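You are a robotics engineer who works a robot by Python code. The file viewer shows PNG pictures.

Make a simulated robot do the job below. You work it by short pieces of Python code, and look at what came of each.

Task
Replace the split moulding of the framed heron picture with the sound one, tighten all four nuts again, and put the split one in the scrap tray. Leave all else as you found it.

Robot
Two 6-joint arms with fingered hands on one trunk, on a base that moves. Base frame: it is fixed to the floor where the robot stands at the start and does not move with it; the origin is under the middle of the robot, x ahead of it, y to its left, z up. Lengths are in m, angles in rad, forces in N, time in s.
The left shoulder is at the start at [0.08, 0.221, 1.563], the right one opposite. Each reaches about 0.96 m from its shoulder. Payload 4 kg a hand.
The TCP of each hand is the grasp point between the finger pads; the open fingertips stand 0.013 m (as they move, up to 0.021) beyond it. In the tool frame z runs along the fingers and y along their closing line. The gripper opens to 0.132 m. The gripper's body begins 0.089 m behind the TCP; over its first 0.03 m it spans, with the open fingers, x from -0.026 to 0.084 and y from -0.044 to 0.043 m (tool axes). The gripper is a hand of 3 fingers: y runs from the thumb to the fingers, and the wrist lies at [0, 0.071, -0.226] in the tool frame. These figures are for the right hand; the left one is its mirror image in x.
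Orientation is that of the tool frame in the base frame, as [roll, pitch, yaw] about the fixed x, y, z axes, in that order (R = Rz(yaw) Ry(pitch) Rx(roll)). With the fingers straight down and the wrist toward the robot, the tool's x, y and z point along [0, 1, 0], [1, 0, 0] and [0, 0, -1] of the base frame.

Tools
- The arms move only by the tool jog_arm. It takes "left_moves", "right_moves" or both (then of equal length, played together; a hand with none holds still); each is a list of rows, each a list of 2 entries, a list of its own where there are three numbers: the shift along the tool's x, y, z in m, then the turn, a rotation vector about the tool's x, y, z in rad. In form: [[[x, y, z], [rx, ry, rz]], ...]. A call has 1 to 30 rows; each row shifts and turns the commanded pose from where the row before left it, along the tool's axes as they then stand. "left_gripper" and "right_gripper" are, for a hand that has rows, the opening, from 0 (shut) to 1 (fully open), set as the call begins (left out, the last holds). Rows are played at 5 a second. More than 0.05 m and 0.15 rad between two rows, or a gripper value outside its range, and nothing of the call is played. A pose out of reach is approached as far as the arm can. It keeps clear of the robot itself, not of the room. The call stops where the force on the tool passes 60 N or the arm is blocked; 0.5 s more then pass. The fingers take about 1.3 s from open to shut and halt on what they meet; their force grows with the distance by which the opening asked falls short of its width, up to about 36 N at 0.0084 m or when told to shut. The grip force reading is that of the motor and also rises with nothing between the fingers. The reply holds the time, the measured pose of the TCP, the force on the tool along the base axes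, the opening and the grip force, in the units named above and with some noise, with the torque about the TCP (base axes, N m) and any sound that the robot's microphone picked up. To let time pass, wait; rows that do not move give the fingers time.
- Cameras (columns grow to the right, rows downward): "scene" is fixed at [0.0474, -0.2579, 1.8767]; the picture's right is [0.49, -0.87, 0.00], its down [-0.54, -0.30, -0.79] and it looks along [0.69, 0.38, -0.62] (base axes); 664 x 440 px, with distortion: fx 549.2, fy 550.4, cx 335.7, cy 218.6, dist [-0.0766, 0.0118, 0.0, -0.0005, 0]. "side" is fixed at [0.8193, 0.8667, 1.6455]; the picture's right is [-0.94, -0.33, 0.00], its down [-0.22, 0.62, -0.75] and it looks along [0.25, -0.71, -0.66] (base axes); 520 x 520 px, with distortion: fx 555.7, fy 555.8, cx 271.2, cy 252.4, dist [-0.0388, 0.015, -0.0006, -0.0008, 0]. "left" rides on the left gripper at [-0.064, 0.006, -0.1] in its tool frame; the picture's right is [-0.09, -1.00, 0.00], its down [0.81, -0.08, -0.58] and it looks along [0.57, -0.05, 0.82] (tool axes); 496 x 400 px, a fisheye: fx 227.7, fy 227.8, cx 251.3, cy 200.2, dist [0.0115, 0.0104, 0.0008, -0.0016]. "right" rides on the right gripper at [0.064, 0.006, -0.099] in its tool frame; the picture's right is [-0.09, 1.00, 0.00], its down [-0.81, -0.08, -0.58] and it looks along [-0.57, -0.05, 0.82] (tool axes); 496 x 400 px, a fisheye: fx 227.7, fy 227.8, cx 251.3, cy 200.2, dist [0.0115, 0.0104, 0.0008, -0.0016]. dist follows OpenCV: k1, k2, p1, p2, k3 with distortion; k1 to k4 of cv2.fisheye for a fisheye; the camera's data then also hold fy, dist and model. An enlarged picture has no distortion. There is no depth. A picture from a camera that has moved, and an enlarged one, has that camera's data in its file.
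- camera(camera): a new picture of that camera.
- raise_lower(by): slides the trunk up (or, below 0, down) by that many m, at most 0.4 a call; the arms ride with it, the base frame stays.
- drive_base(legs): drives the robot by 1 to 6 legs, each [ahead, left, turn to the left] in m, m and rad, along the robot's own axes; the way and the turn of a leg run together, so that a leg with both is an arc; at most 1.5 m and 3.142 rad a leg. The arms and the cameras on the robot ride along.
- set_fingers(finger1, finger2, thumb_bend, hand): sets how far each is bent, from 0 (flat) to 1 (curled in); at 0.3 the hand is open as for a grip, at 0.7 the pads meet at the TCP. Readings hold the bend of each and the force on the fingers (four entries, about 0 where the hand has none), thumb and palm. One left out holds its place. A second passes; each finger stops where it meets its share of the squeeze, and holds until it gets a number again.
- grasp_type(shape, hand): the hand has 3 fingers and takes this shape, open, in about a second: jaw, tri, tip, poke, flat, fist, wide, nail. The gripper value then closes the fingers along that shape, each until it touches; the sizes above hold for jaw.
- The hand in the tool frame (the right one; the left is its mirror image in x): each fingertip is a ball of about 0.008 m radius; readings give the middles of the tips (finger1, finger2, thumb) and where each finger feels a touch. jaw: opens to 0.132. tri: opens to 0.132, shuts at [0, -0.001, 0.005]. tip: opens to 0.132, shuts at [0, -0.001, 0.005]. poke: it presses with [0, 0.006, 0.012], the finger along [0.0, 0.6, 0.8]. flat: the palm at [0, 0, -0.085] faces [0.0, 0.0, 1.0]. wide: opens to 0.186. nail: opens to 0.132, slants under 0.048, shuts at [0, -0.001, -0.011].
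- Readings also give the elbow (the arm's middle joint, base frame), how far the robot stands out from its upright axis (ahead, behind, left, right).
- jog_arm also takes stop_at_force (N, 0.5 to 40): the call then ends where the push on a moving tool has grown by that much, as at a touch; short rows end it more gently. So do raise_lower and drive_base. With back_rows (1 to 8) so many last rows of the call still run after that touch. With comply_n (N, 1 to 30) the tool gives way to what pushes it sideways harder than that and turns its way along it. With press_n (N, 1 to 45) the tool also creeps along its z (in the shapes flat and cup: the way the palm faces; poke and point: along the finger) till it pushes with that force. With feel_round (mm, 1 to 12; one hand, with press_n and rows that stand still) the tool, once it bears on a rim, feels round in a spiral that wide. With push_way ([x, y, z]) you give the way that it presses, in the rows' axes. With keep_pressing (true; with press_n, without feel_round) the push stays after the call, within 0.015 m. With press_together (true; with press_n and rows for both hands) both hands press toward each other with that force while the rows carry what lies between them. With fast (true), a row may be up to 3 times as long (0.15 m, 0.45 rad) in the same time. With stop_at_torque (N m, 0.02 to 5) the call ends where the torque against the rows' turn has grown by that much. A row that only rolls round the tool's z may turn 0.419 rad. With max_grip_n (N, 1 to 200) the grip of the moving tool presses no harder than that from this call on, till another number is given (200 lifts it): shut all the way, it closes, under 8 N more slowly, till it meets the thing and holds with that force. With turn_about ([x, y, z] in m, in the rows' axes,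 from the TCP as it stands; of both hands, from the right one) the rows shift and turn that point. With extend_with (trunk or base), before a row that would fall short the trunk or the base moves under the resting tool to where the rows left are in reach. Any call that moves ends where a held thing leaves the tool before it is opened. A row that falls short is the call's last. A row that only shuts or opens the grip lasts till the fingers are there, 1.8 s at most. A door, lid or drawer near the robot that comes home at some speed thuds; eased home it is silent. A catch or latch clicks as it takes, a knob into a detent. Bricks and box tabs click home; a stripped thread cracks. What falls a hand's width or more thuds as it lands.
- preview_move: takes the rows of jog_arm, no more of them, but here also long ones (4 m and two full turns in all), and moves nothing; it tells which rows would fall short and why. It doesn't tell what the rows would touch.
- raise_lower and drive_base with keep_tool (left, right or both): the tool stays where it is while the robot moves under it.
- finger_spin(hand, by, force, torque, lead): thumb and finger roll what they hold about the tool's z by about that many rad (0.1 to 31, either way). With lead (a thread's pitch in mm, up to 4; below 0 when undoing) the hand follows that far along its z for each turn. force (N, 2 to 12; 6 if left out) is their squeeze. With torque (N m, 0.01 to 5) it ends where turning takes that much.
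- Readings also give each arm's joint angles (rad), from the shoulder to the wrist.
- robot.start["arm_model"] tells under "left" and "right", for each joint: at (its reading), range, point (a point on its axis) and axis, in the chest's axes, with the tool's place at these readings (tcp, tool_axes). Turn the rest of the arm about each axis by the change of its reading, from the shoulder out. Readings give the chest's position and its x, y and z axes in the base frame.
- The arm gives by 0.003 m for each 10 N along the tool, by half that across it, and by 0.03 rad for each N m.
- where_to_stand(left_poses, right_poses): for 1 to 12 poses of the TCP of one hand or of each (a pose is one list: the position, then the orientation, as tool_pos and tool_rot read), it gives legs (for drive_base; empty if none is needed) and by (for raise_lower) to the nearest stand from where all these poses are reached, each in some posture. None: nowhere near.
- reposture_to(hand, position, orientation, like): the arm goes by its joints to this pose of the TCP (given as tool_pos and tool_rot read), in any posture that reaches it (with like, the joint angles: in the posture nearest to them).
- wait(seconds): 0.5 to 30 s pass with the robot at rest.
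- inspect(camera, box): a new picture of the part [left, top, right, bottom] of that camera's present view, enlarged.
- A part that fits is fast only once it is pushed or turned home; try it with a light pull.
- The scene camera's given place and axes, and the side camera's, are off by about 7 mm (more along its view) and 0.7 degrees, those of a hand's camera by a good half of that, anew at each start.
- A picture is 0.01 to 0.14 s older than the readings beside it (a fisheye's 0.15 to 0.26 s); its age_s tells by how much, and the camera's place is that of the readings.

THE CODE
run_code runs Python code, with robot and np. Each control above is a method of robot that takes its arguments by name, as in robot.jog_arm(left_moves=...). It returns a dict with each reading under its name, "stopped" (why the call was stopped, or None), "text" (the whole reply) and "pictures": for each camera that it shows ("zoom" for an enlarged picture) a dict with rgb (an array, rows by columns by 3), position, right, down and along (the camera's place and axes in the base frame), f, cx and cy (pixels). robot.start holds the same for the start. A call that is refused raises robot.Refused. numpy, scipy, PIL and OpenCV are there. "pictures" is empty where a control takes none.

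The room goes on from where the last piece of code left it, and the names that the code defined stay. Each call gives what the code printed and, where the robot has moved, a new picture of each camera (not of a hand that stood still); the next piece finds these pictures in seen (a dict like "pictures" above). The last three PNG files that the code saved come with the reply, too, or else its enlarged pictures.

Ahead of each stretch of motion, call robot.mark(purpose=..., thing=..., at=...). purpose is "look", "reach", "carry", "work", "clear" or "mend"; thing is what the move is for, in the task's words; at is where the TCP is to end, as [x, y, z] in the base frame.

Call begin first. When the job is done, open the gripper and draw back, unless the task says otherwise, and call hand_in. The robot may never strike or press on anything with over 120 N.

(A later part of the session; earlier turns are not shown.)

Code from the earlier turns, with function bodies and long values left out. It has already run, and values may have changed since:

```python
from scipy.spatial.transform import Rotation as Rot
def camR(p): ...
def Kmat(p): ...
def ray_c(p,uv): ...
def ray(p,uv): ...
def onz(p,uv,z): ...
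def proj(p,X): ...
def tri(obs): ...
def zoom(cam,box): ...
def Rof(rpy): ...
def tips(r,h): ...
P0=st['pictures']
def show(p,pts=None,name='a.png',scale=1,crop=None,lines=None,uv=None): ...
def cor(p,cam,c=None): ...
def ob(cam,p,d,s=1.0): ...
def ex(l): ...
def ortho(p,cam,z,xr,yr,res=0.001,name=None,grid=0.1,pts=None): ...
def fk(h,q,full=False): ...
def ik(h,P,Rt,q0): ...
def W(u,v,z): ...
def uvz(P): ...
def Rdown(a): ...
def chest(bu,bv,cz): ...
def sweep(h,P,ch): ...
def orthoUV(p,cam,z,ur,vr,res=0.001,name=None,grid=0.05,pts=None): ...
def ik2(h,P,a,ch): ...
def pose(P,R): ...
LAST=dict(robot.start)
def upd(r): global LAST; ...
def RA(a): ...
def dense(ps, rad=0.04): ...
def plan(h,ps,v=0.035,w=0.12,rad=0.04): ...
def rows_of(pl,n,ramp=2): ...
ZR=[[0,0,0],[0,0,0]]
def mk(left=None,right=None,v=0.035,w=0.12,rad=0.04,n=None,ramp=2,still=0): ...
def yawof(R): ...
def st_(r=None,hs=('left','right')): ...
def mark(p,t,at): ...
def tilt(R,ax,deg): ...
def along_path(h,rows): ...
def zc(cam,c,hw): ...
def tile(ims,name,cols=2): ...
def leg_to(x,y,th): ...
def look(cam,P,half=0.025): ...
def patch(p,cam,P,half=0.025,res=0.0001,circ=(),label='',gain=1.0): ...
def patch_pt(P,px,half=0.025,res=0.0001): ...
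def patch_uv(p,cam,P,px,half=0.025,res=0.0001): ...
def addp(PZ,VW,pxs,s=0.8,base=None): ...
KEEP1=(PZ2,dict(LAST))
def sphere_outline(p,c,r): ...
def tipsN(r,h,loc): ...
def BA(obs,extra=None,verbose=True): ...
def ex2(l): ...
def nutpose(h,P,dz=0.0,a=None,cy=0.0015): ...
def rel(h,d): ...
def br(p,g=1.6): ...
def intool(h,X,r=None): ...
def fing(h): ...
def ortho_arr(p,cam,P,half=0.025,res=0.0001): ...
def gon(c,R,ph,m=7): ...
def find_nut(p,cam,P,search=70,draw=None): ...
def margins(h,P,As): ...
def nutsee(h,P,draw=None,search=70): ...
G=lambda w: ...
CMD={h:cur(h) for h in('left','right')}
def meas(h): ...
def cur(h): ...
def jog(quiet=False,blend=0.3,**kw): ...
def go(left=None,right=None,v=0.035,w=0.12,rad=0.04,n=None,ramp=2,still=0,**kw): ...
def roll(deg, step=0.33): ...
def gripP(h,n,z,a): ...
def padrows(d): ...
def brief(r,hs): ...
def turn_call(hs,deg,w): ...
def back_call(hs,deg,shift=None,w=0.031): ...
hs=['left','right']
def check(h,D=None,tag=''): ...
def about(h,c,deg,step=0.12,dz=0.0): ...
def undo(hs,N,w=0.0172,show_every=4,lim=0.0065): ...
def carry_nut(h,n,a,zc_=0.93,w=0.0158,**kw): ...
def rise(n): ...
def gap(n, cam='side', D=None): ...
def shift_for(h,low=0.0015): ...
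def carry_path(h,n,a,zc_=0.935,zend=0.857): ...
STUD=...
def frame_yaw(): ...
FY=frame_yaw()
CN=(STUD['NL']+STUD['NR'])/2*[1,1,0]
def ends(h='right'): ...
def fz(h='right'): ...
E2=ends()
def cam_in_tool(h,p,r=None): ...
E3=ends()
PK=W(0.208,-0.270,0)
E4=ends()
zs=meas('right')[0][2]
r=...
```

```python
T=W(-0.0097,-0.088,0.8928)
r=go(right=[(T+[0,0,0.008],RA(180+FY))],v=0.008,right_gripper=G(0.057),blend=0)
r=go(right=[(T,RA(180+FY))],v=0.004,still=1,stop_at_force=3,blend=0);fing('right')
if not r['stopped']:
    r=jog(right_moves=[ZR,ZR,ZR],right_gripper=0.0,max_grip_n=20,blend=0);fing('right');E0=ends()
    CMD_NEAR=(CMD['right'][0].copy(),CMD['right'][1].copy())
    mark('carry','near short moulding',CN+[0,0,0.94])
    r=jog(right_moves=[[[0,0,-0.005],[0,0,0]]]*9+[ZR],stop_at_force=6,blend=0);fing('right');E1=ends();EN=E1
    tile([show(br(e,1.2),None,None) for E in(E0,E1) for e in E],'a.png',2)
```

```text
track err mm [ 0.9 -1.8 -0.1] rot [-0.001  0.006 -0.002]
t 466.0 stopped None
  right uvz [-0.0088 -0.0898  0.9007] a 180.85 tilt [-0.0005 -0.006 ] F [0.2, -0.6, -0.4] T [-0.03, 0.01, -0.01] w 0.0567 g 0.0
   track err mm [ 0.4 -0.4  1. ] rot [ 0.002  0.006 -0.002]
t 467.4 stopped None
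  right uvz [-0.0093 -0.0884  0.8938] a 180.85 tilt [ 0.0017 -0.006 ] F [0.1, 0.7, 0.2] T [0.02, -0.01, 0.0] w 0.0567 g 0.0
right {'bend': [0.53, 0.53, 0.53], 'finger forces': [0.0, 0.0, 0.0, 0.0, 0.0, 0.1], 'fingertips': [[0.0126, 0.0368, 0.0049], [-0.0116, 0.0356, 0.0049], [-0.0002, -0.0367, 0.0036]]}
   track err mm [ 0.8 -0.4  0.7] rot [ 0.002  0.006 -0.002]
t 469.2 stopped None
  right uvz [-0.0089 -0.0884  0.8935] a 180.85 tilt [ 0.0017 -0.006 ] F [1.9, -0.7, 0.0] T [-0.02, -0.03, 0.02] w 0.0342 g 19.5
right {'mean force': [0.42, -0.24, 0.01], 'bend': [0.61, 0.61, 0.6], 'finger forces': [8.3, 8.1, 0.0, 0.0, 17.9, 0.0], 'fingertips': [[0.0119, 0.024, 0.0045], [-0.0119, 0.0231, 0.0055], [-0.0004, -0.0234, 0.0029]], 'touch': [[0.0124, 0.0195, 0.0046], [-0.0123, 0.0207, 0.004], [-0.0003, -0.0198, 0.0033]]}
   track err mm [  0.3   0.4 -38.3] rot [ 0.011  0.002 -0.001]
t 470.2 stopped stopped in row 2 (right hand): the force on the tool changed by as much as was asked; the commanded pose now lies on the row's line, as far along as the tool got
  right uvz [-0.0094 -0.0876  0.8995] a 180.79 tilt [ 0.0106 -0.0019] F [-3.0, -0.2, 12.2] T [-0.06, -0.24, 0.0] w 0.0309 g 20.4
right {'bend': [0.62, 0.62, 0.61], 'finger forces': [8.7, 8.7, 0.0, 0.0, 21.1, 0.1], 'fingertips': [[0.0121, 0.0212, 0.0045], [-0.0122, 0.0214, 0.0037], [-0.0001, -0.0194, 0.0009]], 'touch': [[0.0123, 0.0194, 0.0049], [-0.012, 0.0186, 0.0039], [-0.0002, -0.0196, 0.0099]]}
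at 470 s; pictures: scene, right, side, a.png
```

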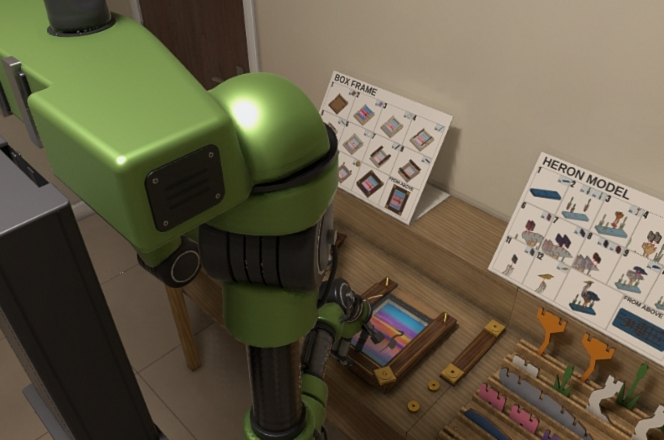

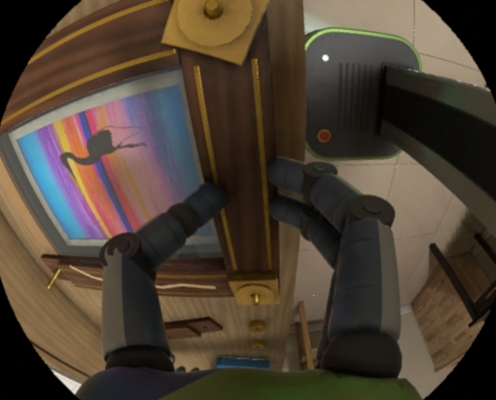

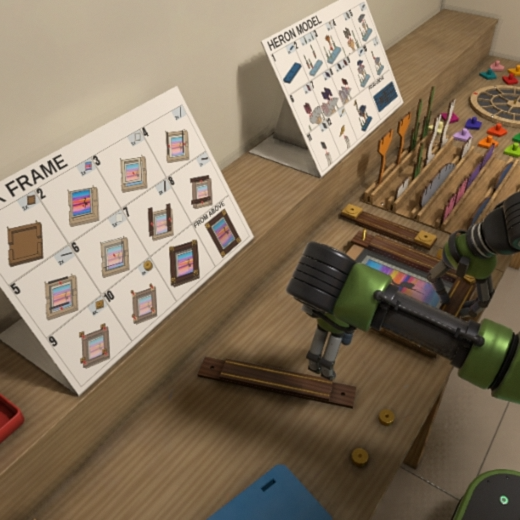

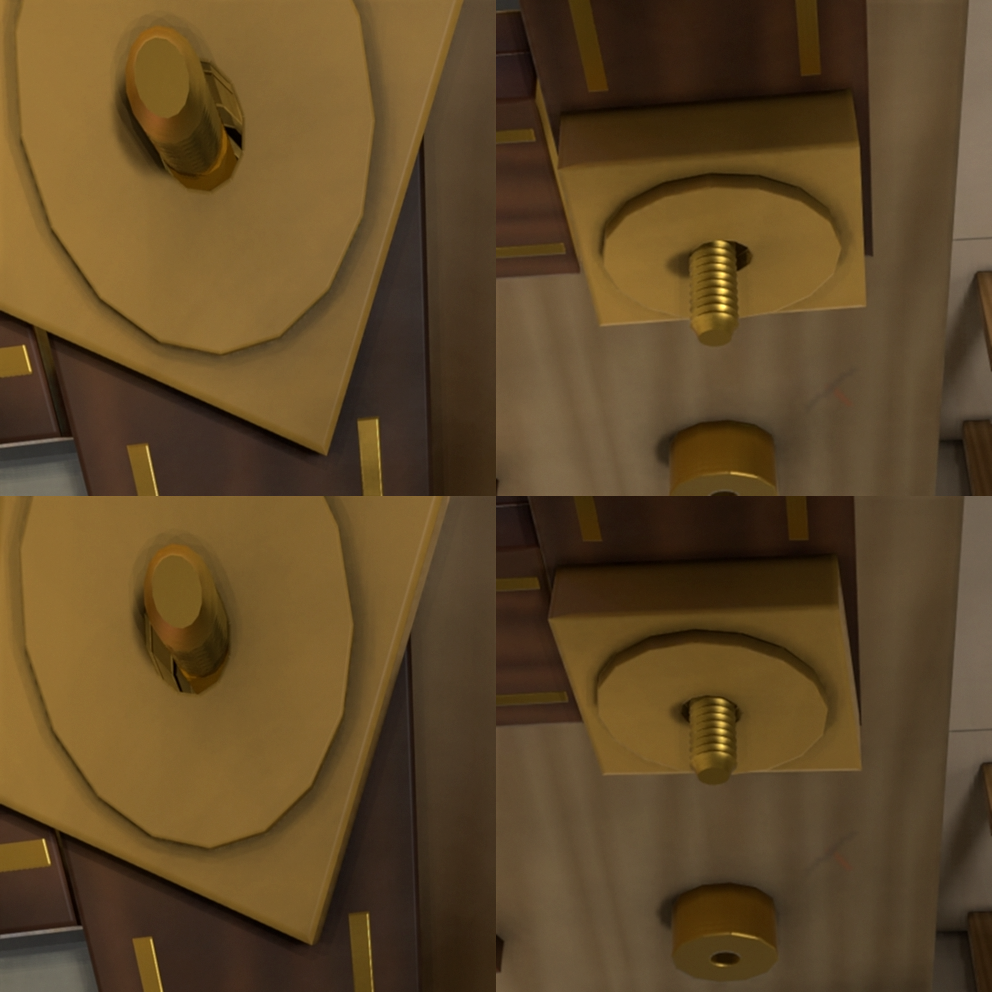

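```python
mark('mend','near short moulding',W(-0.0097,-0.088,0.88))
r=jog(right_moves=[ZR,ZR],right_gripper=G(0.057),blend=0)
CMD['right']=(T*[1,1,0]+[0,0,0.897],RA(180+FY))
r=go(right=[(T*[1,1,0]+[0,0,0.905],RA(180+FY))],v=0.008,blend=0)
upd(robot.grasp_type(shape='nail',hand='right'))
r=jog(right_moves=[ZR,ZR],right_gripper=G(0.0475),blend=0);fing('right')
pz={n:look('right',STUD[n]-[0,0,0.006],0.035) for n in('NL','NR')}
tile([patch(pz[n],'right',STUD[n],circ=(0.0019,),label=n+' stud',gain=1.2) for n in pz],'a.png',2)
p=zoom('right',[170,20,330,280]);orthoUV(p,'right',0.8935,(-0.06,0.04),(-0.21,0.04),0.00025,'b.png',grid=0.02)
print(cam_in_tool('right',p))
```

```text
track err mm [0.4 0.  0.4] rot [-0.001 -0.     0.   ]
t 472.6 stopped None
  right uvz [-0.009  -0.0876  0.8999] a 180.79 tilt [ 0.0096 -0.0019] F [0.1, -0.5, -0.6] T [-0.01, 0.03, -0.02] w 0.0569 g 0.1
   track err mm [ 1.9 -0.9 -3.9] rot [ 0.002 -0.001 -0.001]
t 473.8 stopped None
  right uvz [-0.0078 -0.0889  0.9011] a 180.79 tilt [0.0016 0.001 ] F [-0.4, 0.3, -0.5] T [-0.03, 0.01, -0.01] w 0.0564 g 0.2
   track err mm [ 2.2 -1.2 -3.5] rot [ 0.002 -0.003 -0.001]
t 477.0 stopped None
  right uvz [-0.0075 -0.0892  0.9015] a 180.79 tilt [0.0016 0.003 ] F [0.1, -0.9, 0.5] T [0.04, 0.0, 0.01] w 0.0467 g 0.0
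right {'mean force': [-0.22, -0.01, -0.1], 'bend': [0.59, 0.59, 0.48], 'finger forces': [0.0, 0.1, 0.1, 0.1, 0.1, 0.0], 'fingertips': [[0.0117, 0.0309, -0.0107], [-0.0126, 0.0318, -0.011], [-0.0001, -0.0324, -0.0117]]}
(array([ 0.0645,  0.0062, -0.0993]), array([-0.4635, -0.5065,  1.605 ]))
at 477 s; pictures: scene, right, side, a.png, b.png
```

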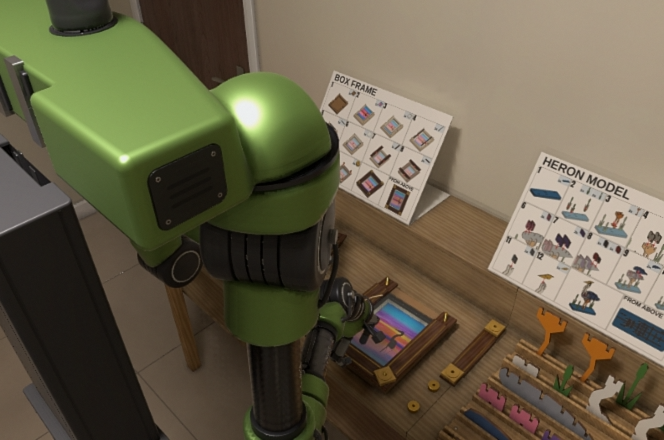

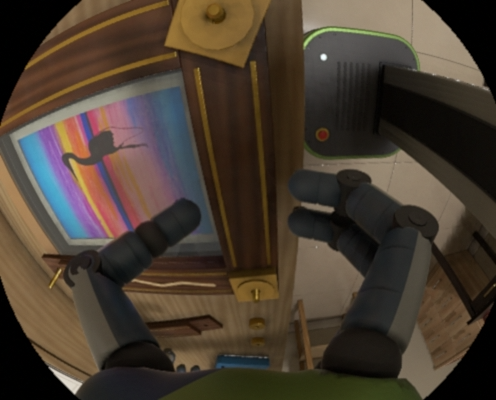

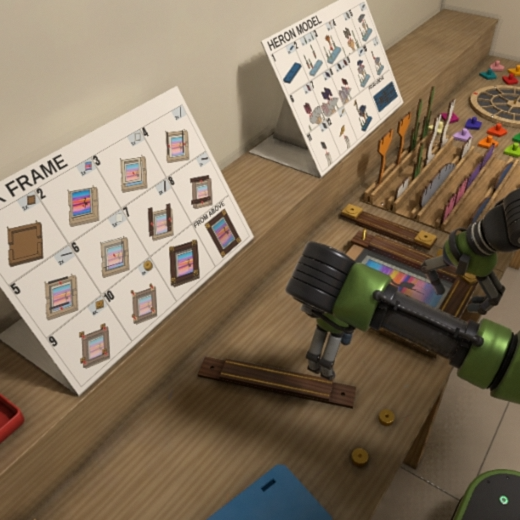

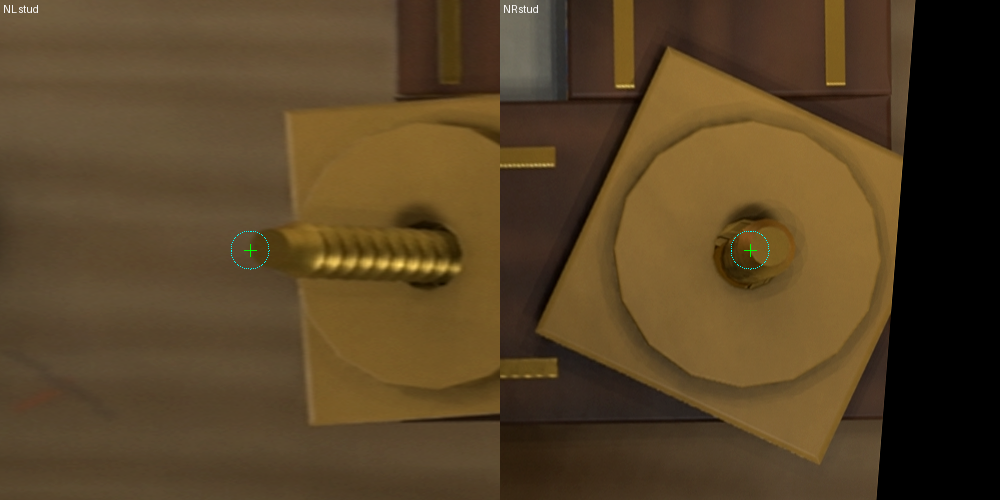

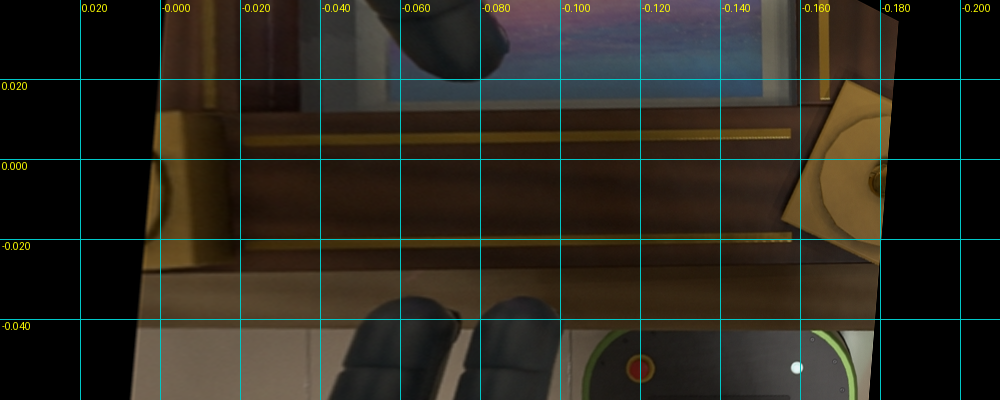

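```python
CMD['right']=(W(-0.0080,-0.0888,0.9013),RA(180+FY))
r=go(right=[(W(-0.0080,-0.0888,0.883),RA(180+FY))],v=0.008,blend=0)
r=jog(right_moves=[[[0,0,0.0015],[0,0,0]]]*3+[ZR],stop_at_force=2.5,blend=0);fing('right')
if r['stopped']: r=jog(right_moves=[[[0,0,-0.001],[0,0,0]]],blend=0)
r=jog(right_moves=[ZR,ZR,ZR],right_gripper=0.0,max_grip_n=15,blend=0);fing('right');E0=ends();D=[fz()]
CMD_NEAR=(CMD['right'][0].copy(),CMD['right'][1].copy())
mark('carry','near short moulding',CN+[0,0,0.925])
r=jog(right_moves=[[[0,0,-0.005],[0,0,0]]]*2+[ZR,ZR],stop_at_force=6,blend=0);fing('right');E1=ends();D.append(fz())
tile([show(br(e,1.2),None,None) for E in(E0,E1) for e in E]+D,'a.png',2)
```

```text
track err mm [-2.4 -0.2  2.2] rot [ 0.002 -0.003 -0.001]
t 478.3 stopped None
  right uvz [-0.0104 -0.089   0.8852] a 180.79 tilt [0.0016 0.003 ] F [0.4, 0.5, -0.5] T [-0.07, 0.03, -0.03] w 0.0476 g 0.1
   track err mm [-2.  -0.3  0.9] rot [ 0.002 -0.001 -0.001]
t 479.4 stopped None
  right uvz [-0.01   -0.0891  0.8794] a 180.79 tilt [0.0016 0.001 ] F [0.3, 1.0, 0.4] T [-0.02, -0.01, -0.02] w 0.0476 g 0.1
right {'bend': [0.59, 0.59, 0.48], 'finger forces': [0.0, 0.0, 0.0, 0.1, 0.0, 0.1], 'fingertips': [[0.0117, 0.0309, -0.0107], [-0.0126, 0.0318, -0.011], [-0.0005, -0.0331, -0.013]]}
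   track err mm [-1.8 -0.5  1.2] rot [ 0.002 -0.003 -0.001]
t 480.7 stopped None
  right uvz [-0.0098 -0.0893  0.8797] a 180.79 tilt [0.0016 0.003 ] F [0.2, 0.7, 0.0] T [0.0, -0.01, -0.03] w 0.0356 g 14.6
right {'mean force': [0.03, 0.05, 0.3], 'bend': [0.65, 0.65, 0.48], 'finger forces': [6.7, 6.6, 0.0, 0.0, 13.9, 0.0], 'fingertips': [[0.0114, 0.0247, -0.0118], [-0.0115, 0.0246, -0.0109], [0.001, -0.0266, -0.0139]], 'touch': [[0.0116, 0.0193, -0.0114], [-0.0119, 0.0189, -0.0107], [-0.0005, -0.0217, -0.0127]]}
   track err mm [-3.2  0.5 -0. ] rot [ 0.002 -0.001 -0.001]
t 481.9 stopped None
  right uvz [-0.0112 -0.0883  0.8885] a 180.79 tilt [0.0016 0.001 ] F [0.9, -0.2, -0.4] T [0.01, 0.0, -0.01] w 0.0294 g 15.2
right {'mean force': [0.14, -0.1, -0.44], 'bend': [0.66, 0.68, 0.48], 'finger forces': [6.3, 8.2, 0.1, 0.0, 11.3, 0.1], 'fingertips': [[0.0119, 0.0239, -0.0111], [-0.0113, 0.0217, -0.0101], [-0.0003, -0.0234, -0.0132]], 'touch': [[0.0087, 0.0191, -0.0034], [-0.0107, 0.0181, -0.0068], [-0.0001, -0.0222, -0.0038]]}
at 482 s; pictures: scene, right, side, a.png
```

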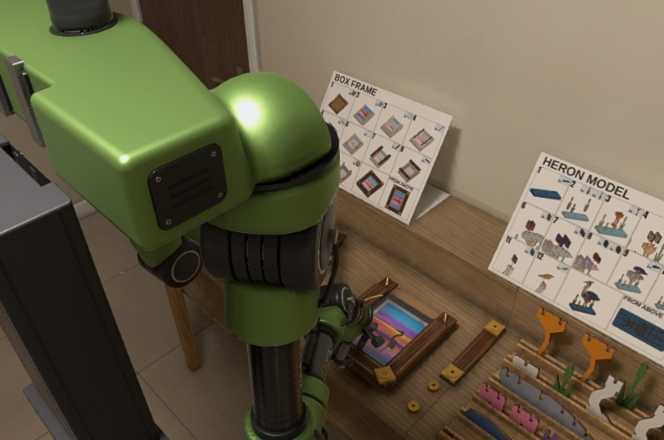

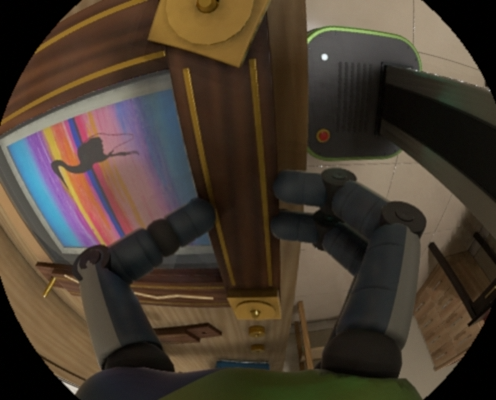

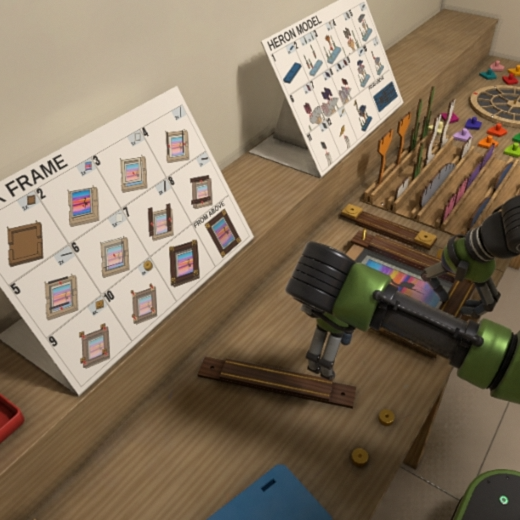

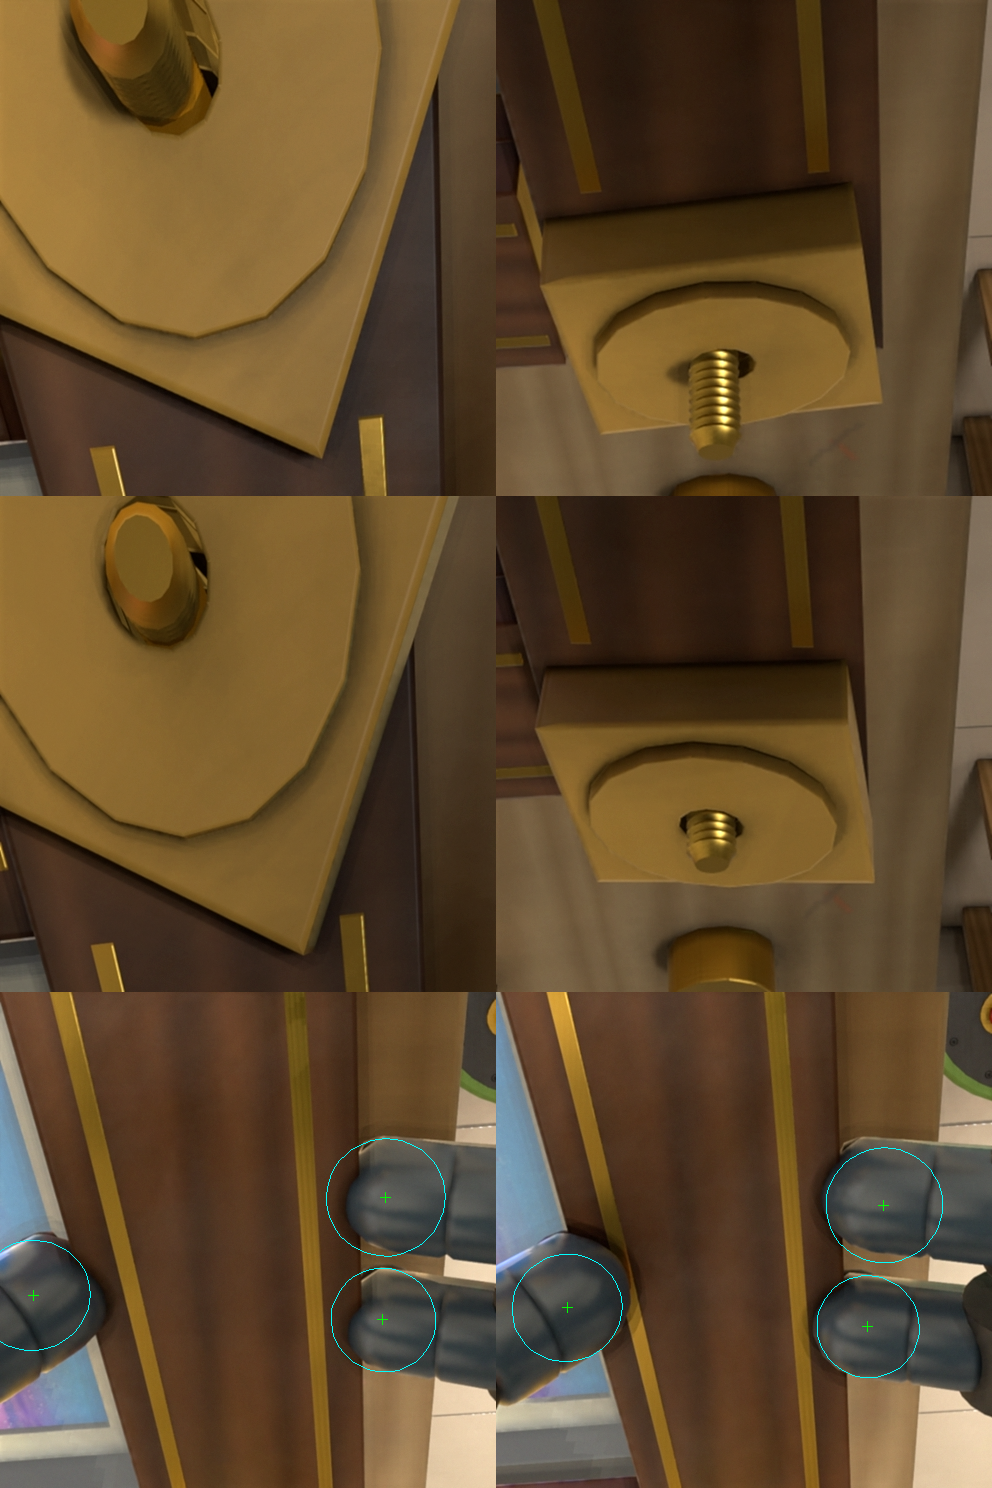

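```python
P=W(0.21,-0.09,0.878)
a=look('scene',W(0.21,-0.14,0.878),0.05);b=look('side',W(0.21,-0.14,0.878),0.05)
pl=robot.camera(camera='left')['pictures']['left'];print(proj(cor(pl,'left'),[W(0.2,-0.05,0.878),W(0.1,0.0,0.878)]))
c=zoom('left',[420,60,496,260]);d=zoom('right',[0,60,120,270])
tile([show(br(x,1.4),None,None) for x in(a,b,c,d)],'a.png')
```

```text
[[490.7099 108.5712]
 [421.4803 189.6386]]
at 482 s; pictures: a.png
```

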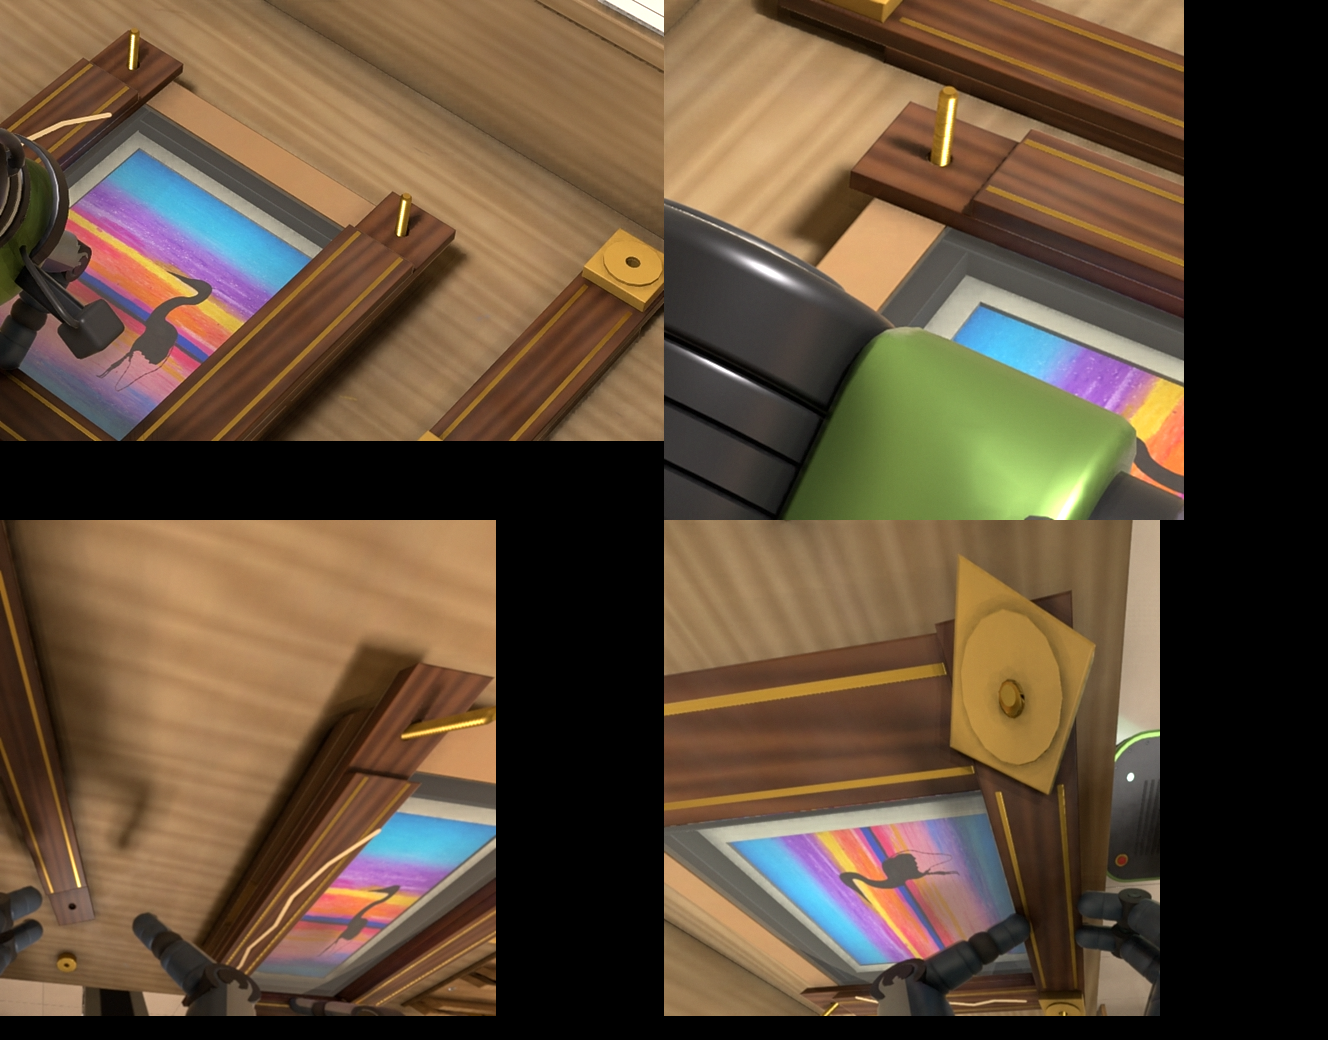

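```python
import inspect
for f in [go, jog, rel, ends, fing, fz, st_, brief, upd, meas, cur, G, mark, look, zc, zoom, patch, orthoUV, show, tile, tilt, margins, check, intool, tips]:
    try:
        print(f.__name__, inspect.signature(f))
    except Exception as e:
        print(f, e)
print({k:(v if not isinstance(v,dict) else '...') for k,v in LAST.items() if k not in ('text','pictures')})
print(LAST['text'])
```

```text
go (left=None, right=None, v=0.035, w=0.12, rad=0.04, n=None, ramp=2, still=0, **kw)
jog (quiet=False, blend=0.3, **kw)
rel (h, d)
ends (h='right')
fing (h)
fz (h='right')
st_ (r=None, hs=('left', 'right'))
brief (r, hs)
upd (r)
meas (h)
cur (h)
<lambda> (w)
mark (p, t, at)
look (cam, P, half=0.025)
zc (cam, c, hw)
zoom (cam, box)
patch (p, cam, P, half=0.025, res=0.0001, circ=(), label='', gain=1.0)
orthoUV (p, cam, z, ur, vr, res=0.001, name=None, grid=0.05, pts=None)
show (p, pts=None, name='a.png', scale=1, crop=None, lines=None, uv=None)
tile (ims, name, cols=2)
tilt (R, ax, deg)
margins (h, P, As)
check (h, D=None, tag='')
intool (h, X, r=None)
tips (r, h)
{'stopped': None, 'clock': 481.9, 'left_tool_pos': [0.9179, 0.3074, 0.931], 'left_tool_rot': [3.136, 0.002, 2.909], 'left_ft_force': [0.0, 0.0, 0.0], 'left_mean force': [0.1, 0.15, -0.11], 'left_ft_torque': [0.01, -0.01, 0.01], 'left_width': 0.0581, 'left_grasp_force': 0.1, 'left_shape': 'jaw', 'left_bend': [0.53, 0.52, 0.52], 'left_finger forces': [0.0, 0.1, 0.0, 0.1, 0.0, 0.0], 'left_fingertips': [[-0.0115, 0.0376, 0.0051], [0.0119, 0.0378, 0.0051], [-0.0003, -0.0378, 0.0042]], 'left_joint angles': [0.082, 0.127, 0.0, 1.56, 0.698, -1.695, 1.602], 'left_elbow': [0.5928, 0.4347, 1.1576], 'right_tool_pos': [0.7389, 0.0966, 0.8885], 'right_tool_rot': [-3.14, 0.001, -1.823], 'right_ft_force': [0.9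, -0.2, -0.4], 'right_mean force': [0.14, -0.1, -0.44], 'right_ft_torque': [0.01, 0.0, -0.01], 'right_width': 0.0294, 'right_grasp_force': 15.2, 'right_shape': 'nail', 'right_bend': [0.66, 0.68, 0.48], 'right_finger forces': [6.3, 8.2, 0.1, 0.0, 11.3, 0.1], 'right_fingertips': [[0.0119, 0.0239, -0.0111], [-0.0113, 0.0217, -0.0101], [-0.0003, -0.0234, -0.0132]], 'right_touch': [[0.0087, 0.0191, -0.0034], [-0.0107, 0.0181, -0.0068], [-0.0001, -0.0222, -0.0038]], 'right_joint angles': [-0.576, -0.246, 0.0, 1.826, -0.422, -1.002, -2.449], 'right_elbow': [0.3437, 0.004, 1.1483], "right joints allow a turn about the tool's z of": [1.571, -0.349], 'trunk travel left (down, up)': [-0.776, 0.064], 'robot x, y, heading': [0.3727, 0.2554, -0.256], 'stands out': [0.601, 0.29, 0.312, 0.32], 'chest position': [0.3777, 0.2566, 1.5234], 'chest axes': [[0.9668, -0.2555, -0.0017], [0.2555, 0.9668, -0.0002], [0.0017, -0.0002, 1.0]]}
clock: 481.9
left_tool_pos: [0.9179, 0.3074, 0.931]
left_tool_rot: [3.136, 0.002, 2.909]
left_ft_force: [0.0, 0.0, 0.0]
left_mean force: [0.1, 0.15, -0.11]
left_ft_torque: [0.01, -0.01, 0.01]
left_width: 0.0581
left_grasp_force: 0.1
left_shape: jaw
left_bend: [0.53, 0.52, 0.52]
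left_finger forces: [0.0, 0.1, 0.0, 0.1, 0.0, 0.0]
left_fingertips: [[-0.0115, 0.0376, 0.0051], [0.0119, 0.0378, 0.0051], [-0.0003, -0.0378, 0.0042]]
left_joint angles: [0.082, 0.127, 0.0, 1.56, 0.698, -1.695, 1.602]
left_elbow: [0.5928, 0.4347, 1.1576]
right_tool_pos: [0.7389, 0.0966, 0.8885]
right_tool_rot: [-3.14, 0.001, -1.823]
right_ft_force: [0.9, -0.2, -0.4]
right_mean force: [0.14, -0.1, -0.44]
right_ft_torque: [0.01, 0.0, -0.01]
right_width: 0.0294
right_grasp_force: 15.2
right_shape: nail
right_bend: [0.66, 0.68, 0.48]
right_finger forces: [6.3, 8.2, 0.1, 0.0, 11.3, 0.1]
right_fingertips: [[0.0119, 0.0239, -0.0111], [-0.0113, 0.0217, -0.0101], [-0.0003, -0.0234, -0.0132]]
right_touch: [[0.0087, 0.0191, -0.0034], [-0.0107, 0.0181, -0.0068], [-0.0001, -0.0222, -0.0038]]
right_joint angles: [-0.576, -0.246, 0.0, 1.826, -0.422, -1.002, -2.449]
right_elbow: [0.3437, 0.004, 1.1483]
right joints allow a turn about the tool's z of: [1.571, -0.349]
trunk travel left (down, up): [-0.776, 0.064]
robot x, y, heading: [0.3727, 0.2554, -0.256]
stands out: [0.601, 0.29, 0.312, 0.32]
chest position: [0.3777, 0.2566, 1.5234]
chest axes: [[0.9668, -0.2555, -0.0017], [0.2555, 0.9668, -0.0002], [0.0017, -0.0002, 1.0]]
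at 482 s; pictures: none, as the robot has not moved
```

```python
import types
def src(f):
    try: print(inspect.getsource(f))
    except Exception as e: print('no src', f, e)
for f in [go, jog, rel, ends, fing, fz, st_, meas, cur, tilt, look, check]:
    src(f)
ps={}
for c in ['scene','side','left','right']:
    r=robot.camera(camera=c); ps[c]=r['pictures'][c]
from PIL import Image
Image.fromarray(ps['scene']['rgb']).resize((1328,880),Image.LANCZOS).save('a.png')
Image.fromarray(ps['side']['rgb']).resize((1040,1040),Image.LANCZOS).save('b.png')
tile([np.array(Image.fromarray(ps[c]['rgb']).resize((744,600),Image.LANCZOS)) for c in ['left','right']],'c.png')
```

```text
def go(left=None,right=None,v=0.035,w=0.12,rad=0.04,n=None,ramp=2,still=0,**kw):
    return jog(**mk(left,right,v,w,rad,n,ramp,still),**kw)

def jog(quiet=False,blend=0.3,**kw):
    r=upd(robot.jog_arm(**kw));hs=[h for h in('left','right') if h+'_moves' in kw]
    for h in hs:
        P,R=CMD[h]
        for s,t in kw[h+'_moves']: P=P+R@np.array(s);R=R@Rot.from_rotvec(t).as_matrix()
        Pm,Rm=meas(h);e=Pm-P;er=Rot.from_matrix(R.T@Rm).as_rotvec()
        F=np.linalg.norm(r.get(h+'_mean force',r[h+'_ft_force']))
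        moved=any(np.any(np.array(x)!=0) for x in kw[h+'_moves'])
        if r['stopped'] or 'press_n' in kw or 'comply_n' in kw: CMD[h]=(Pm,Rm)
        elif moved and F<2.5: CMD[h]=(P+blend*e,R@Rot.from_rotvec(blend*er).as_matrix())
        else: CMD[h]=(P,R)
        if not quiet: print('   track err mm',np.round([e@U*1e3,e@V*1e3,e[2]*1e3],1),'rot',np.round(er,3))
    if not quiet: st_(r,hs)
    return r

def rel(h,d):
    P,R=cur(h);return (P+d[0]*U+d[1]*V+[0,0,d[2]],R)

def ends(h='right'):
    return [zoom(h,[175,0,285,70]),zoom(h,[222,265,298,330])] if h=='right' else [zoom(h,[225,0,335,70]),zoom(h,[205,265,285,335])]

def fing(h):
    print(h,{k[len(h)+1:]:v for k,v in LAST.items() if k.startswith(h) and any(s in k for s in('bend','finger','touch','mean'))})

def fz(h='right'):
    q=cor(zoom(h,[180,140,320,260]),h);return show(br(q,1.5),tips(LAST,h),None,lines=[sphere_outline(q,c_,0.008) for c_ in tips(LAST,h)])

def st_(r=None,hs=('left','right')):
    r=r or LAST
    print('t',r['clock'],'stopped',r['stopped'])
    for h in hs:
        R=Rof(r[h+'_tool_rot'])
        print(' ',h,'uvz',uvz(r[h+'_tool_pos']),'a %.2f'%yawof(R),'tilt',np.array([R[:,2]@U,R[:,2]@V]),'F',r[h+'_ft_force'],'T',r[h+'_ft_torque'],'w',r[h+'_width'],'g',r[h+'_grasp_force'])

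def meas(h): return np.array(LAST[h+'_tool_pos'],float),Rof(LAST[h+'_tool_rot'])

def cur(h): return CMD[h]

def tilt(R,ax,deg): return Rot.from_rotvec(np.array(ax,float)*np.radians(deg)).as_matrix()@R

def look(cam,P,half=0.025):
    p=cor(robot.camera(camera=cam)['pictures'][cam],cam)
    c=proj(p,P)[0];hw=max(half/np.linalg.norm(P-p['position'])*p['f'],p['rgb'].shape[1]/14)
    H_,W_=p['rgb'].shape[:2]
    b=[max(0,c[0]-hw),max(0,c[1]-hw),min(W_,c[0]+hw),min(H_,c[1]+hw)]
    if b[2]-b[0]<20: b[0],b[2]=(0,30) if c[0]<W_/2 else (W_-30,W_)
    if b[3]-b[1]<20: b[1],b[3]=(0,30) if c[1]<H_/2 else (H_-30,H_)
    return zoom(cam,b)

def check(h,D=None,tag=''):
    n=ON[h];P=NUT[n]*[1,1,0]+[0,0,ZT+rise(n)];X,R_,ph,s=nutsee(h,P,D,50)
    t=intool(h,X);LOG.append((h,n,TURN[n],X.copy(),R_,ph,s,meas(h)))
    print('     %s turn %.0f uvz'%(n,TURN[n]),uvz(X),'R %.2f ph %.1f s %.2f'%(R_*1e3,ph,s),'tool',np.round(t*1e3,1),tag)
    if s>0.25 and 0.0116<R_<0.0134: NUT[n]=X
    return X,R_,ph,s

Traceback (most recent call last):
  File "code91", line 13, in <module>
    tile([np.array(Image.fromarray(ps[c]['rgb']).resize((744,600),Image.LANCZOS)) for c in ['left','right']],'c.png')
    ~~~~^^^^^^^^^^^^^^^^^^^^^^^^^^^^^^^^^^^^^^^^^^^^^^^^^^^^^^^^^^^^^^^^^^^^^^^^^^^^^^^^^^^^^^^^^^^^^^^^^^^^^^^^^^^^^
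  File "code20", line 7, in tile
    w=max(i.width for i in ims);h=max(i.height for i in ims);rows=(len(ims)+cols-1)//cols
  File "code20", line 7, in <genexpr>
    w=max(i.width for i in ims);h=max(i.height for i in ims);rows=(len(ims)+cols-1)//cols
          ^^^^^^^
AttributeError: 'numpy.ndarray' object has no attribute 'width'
at 482 s; pictures: a.png, b.png
```

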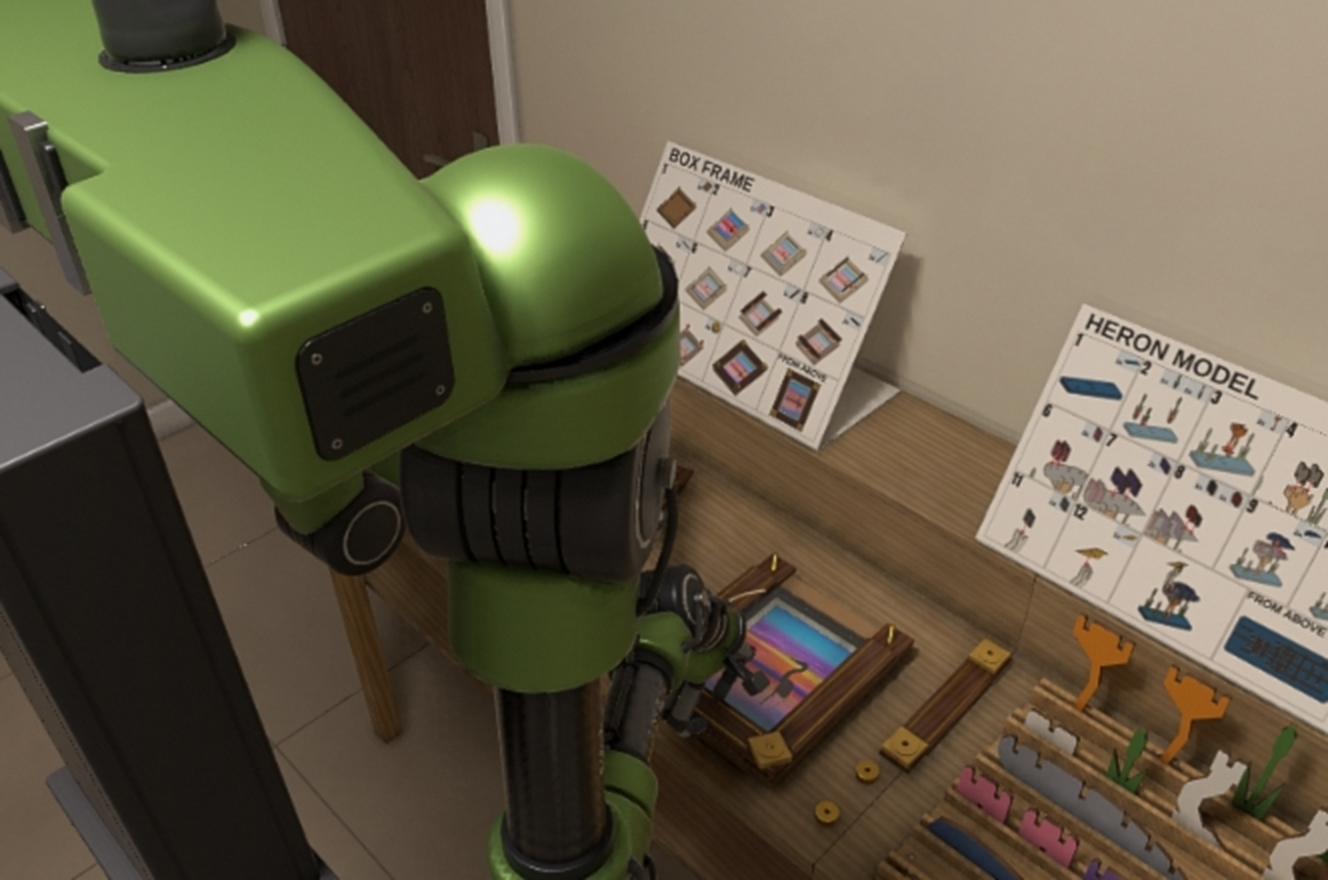

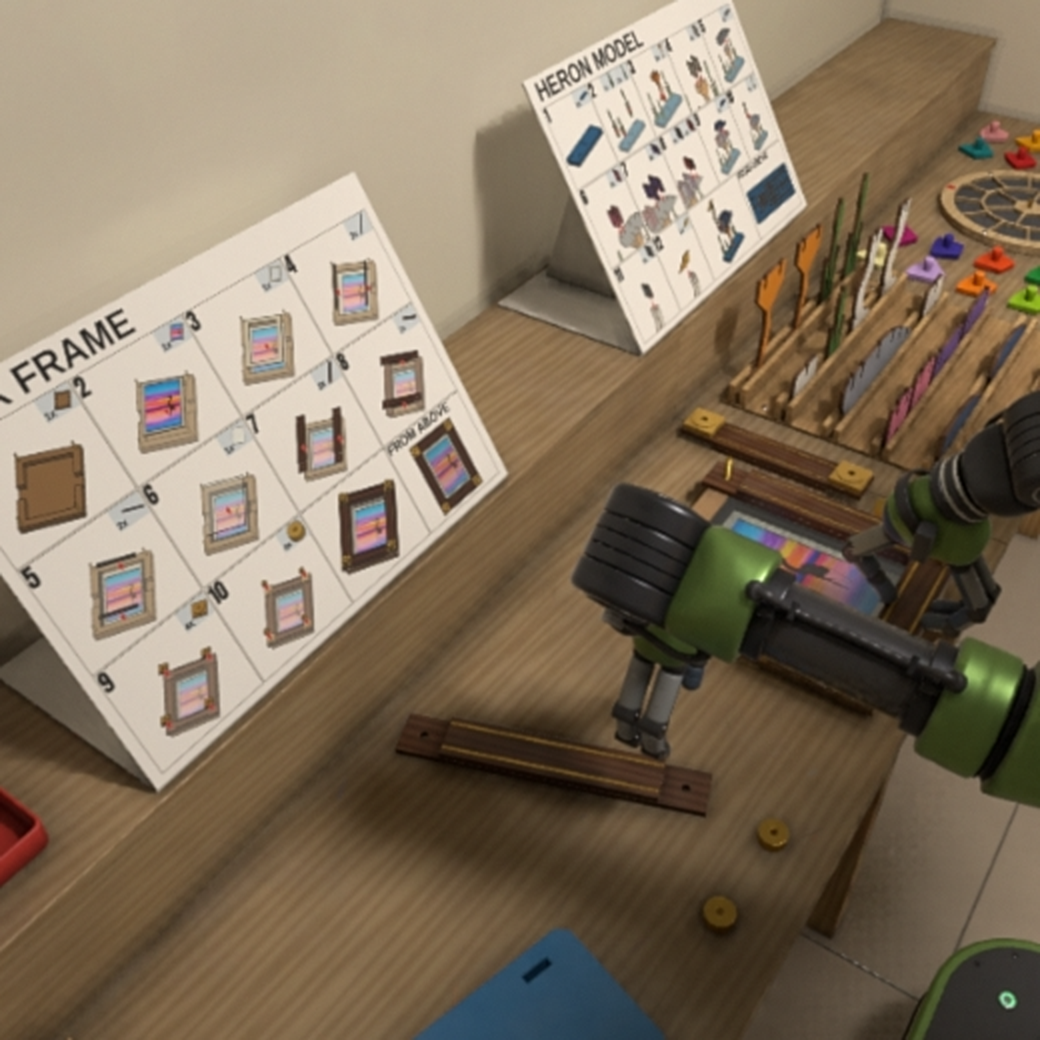

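```python
tile([Image.fromarray(ps[c]['rgb']).resize((744,600),Image.LANCZOS) for c in ['left','right']],'c.png')
z1=zoom('side',[415,245,505,335]); 
z2=zoom('side',[70,205,200,335])
Image.fromarray(br(z1,1.6)['rgb'] if isinstance(br(z1,1.6),dict) else br(z1,1.6)).save('a.png')
Image.fromarray(z2['rgb']).save('b.png')
print(z1['rgb'].shape)
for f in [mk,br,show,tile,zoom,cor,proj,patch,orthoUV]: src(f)
```

```text
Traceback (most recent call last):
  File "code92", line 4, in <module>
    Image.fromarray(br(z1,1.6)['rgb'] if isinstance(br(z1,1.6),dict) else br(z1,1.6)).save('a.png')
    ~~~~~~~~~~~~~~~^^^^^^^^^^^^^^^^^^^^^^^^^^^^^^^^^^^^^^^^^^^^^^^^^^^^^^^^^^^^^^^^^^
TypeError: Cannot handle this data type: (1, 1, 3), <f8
at 482 s; pictures: c.png
```

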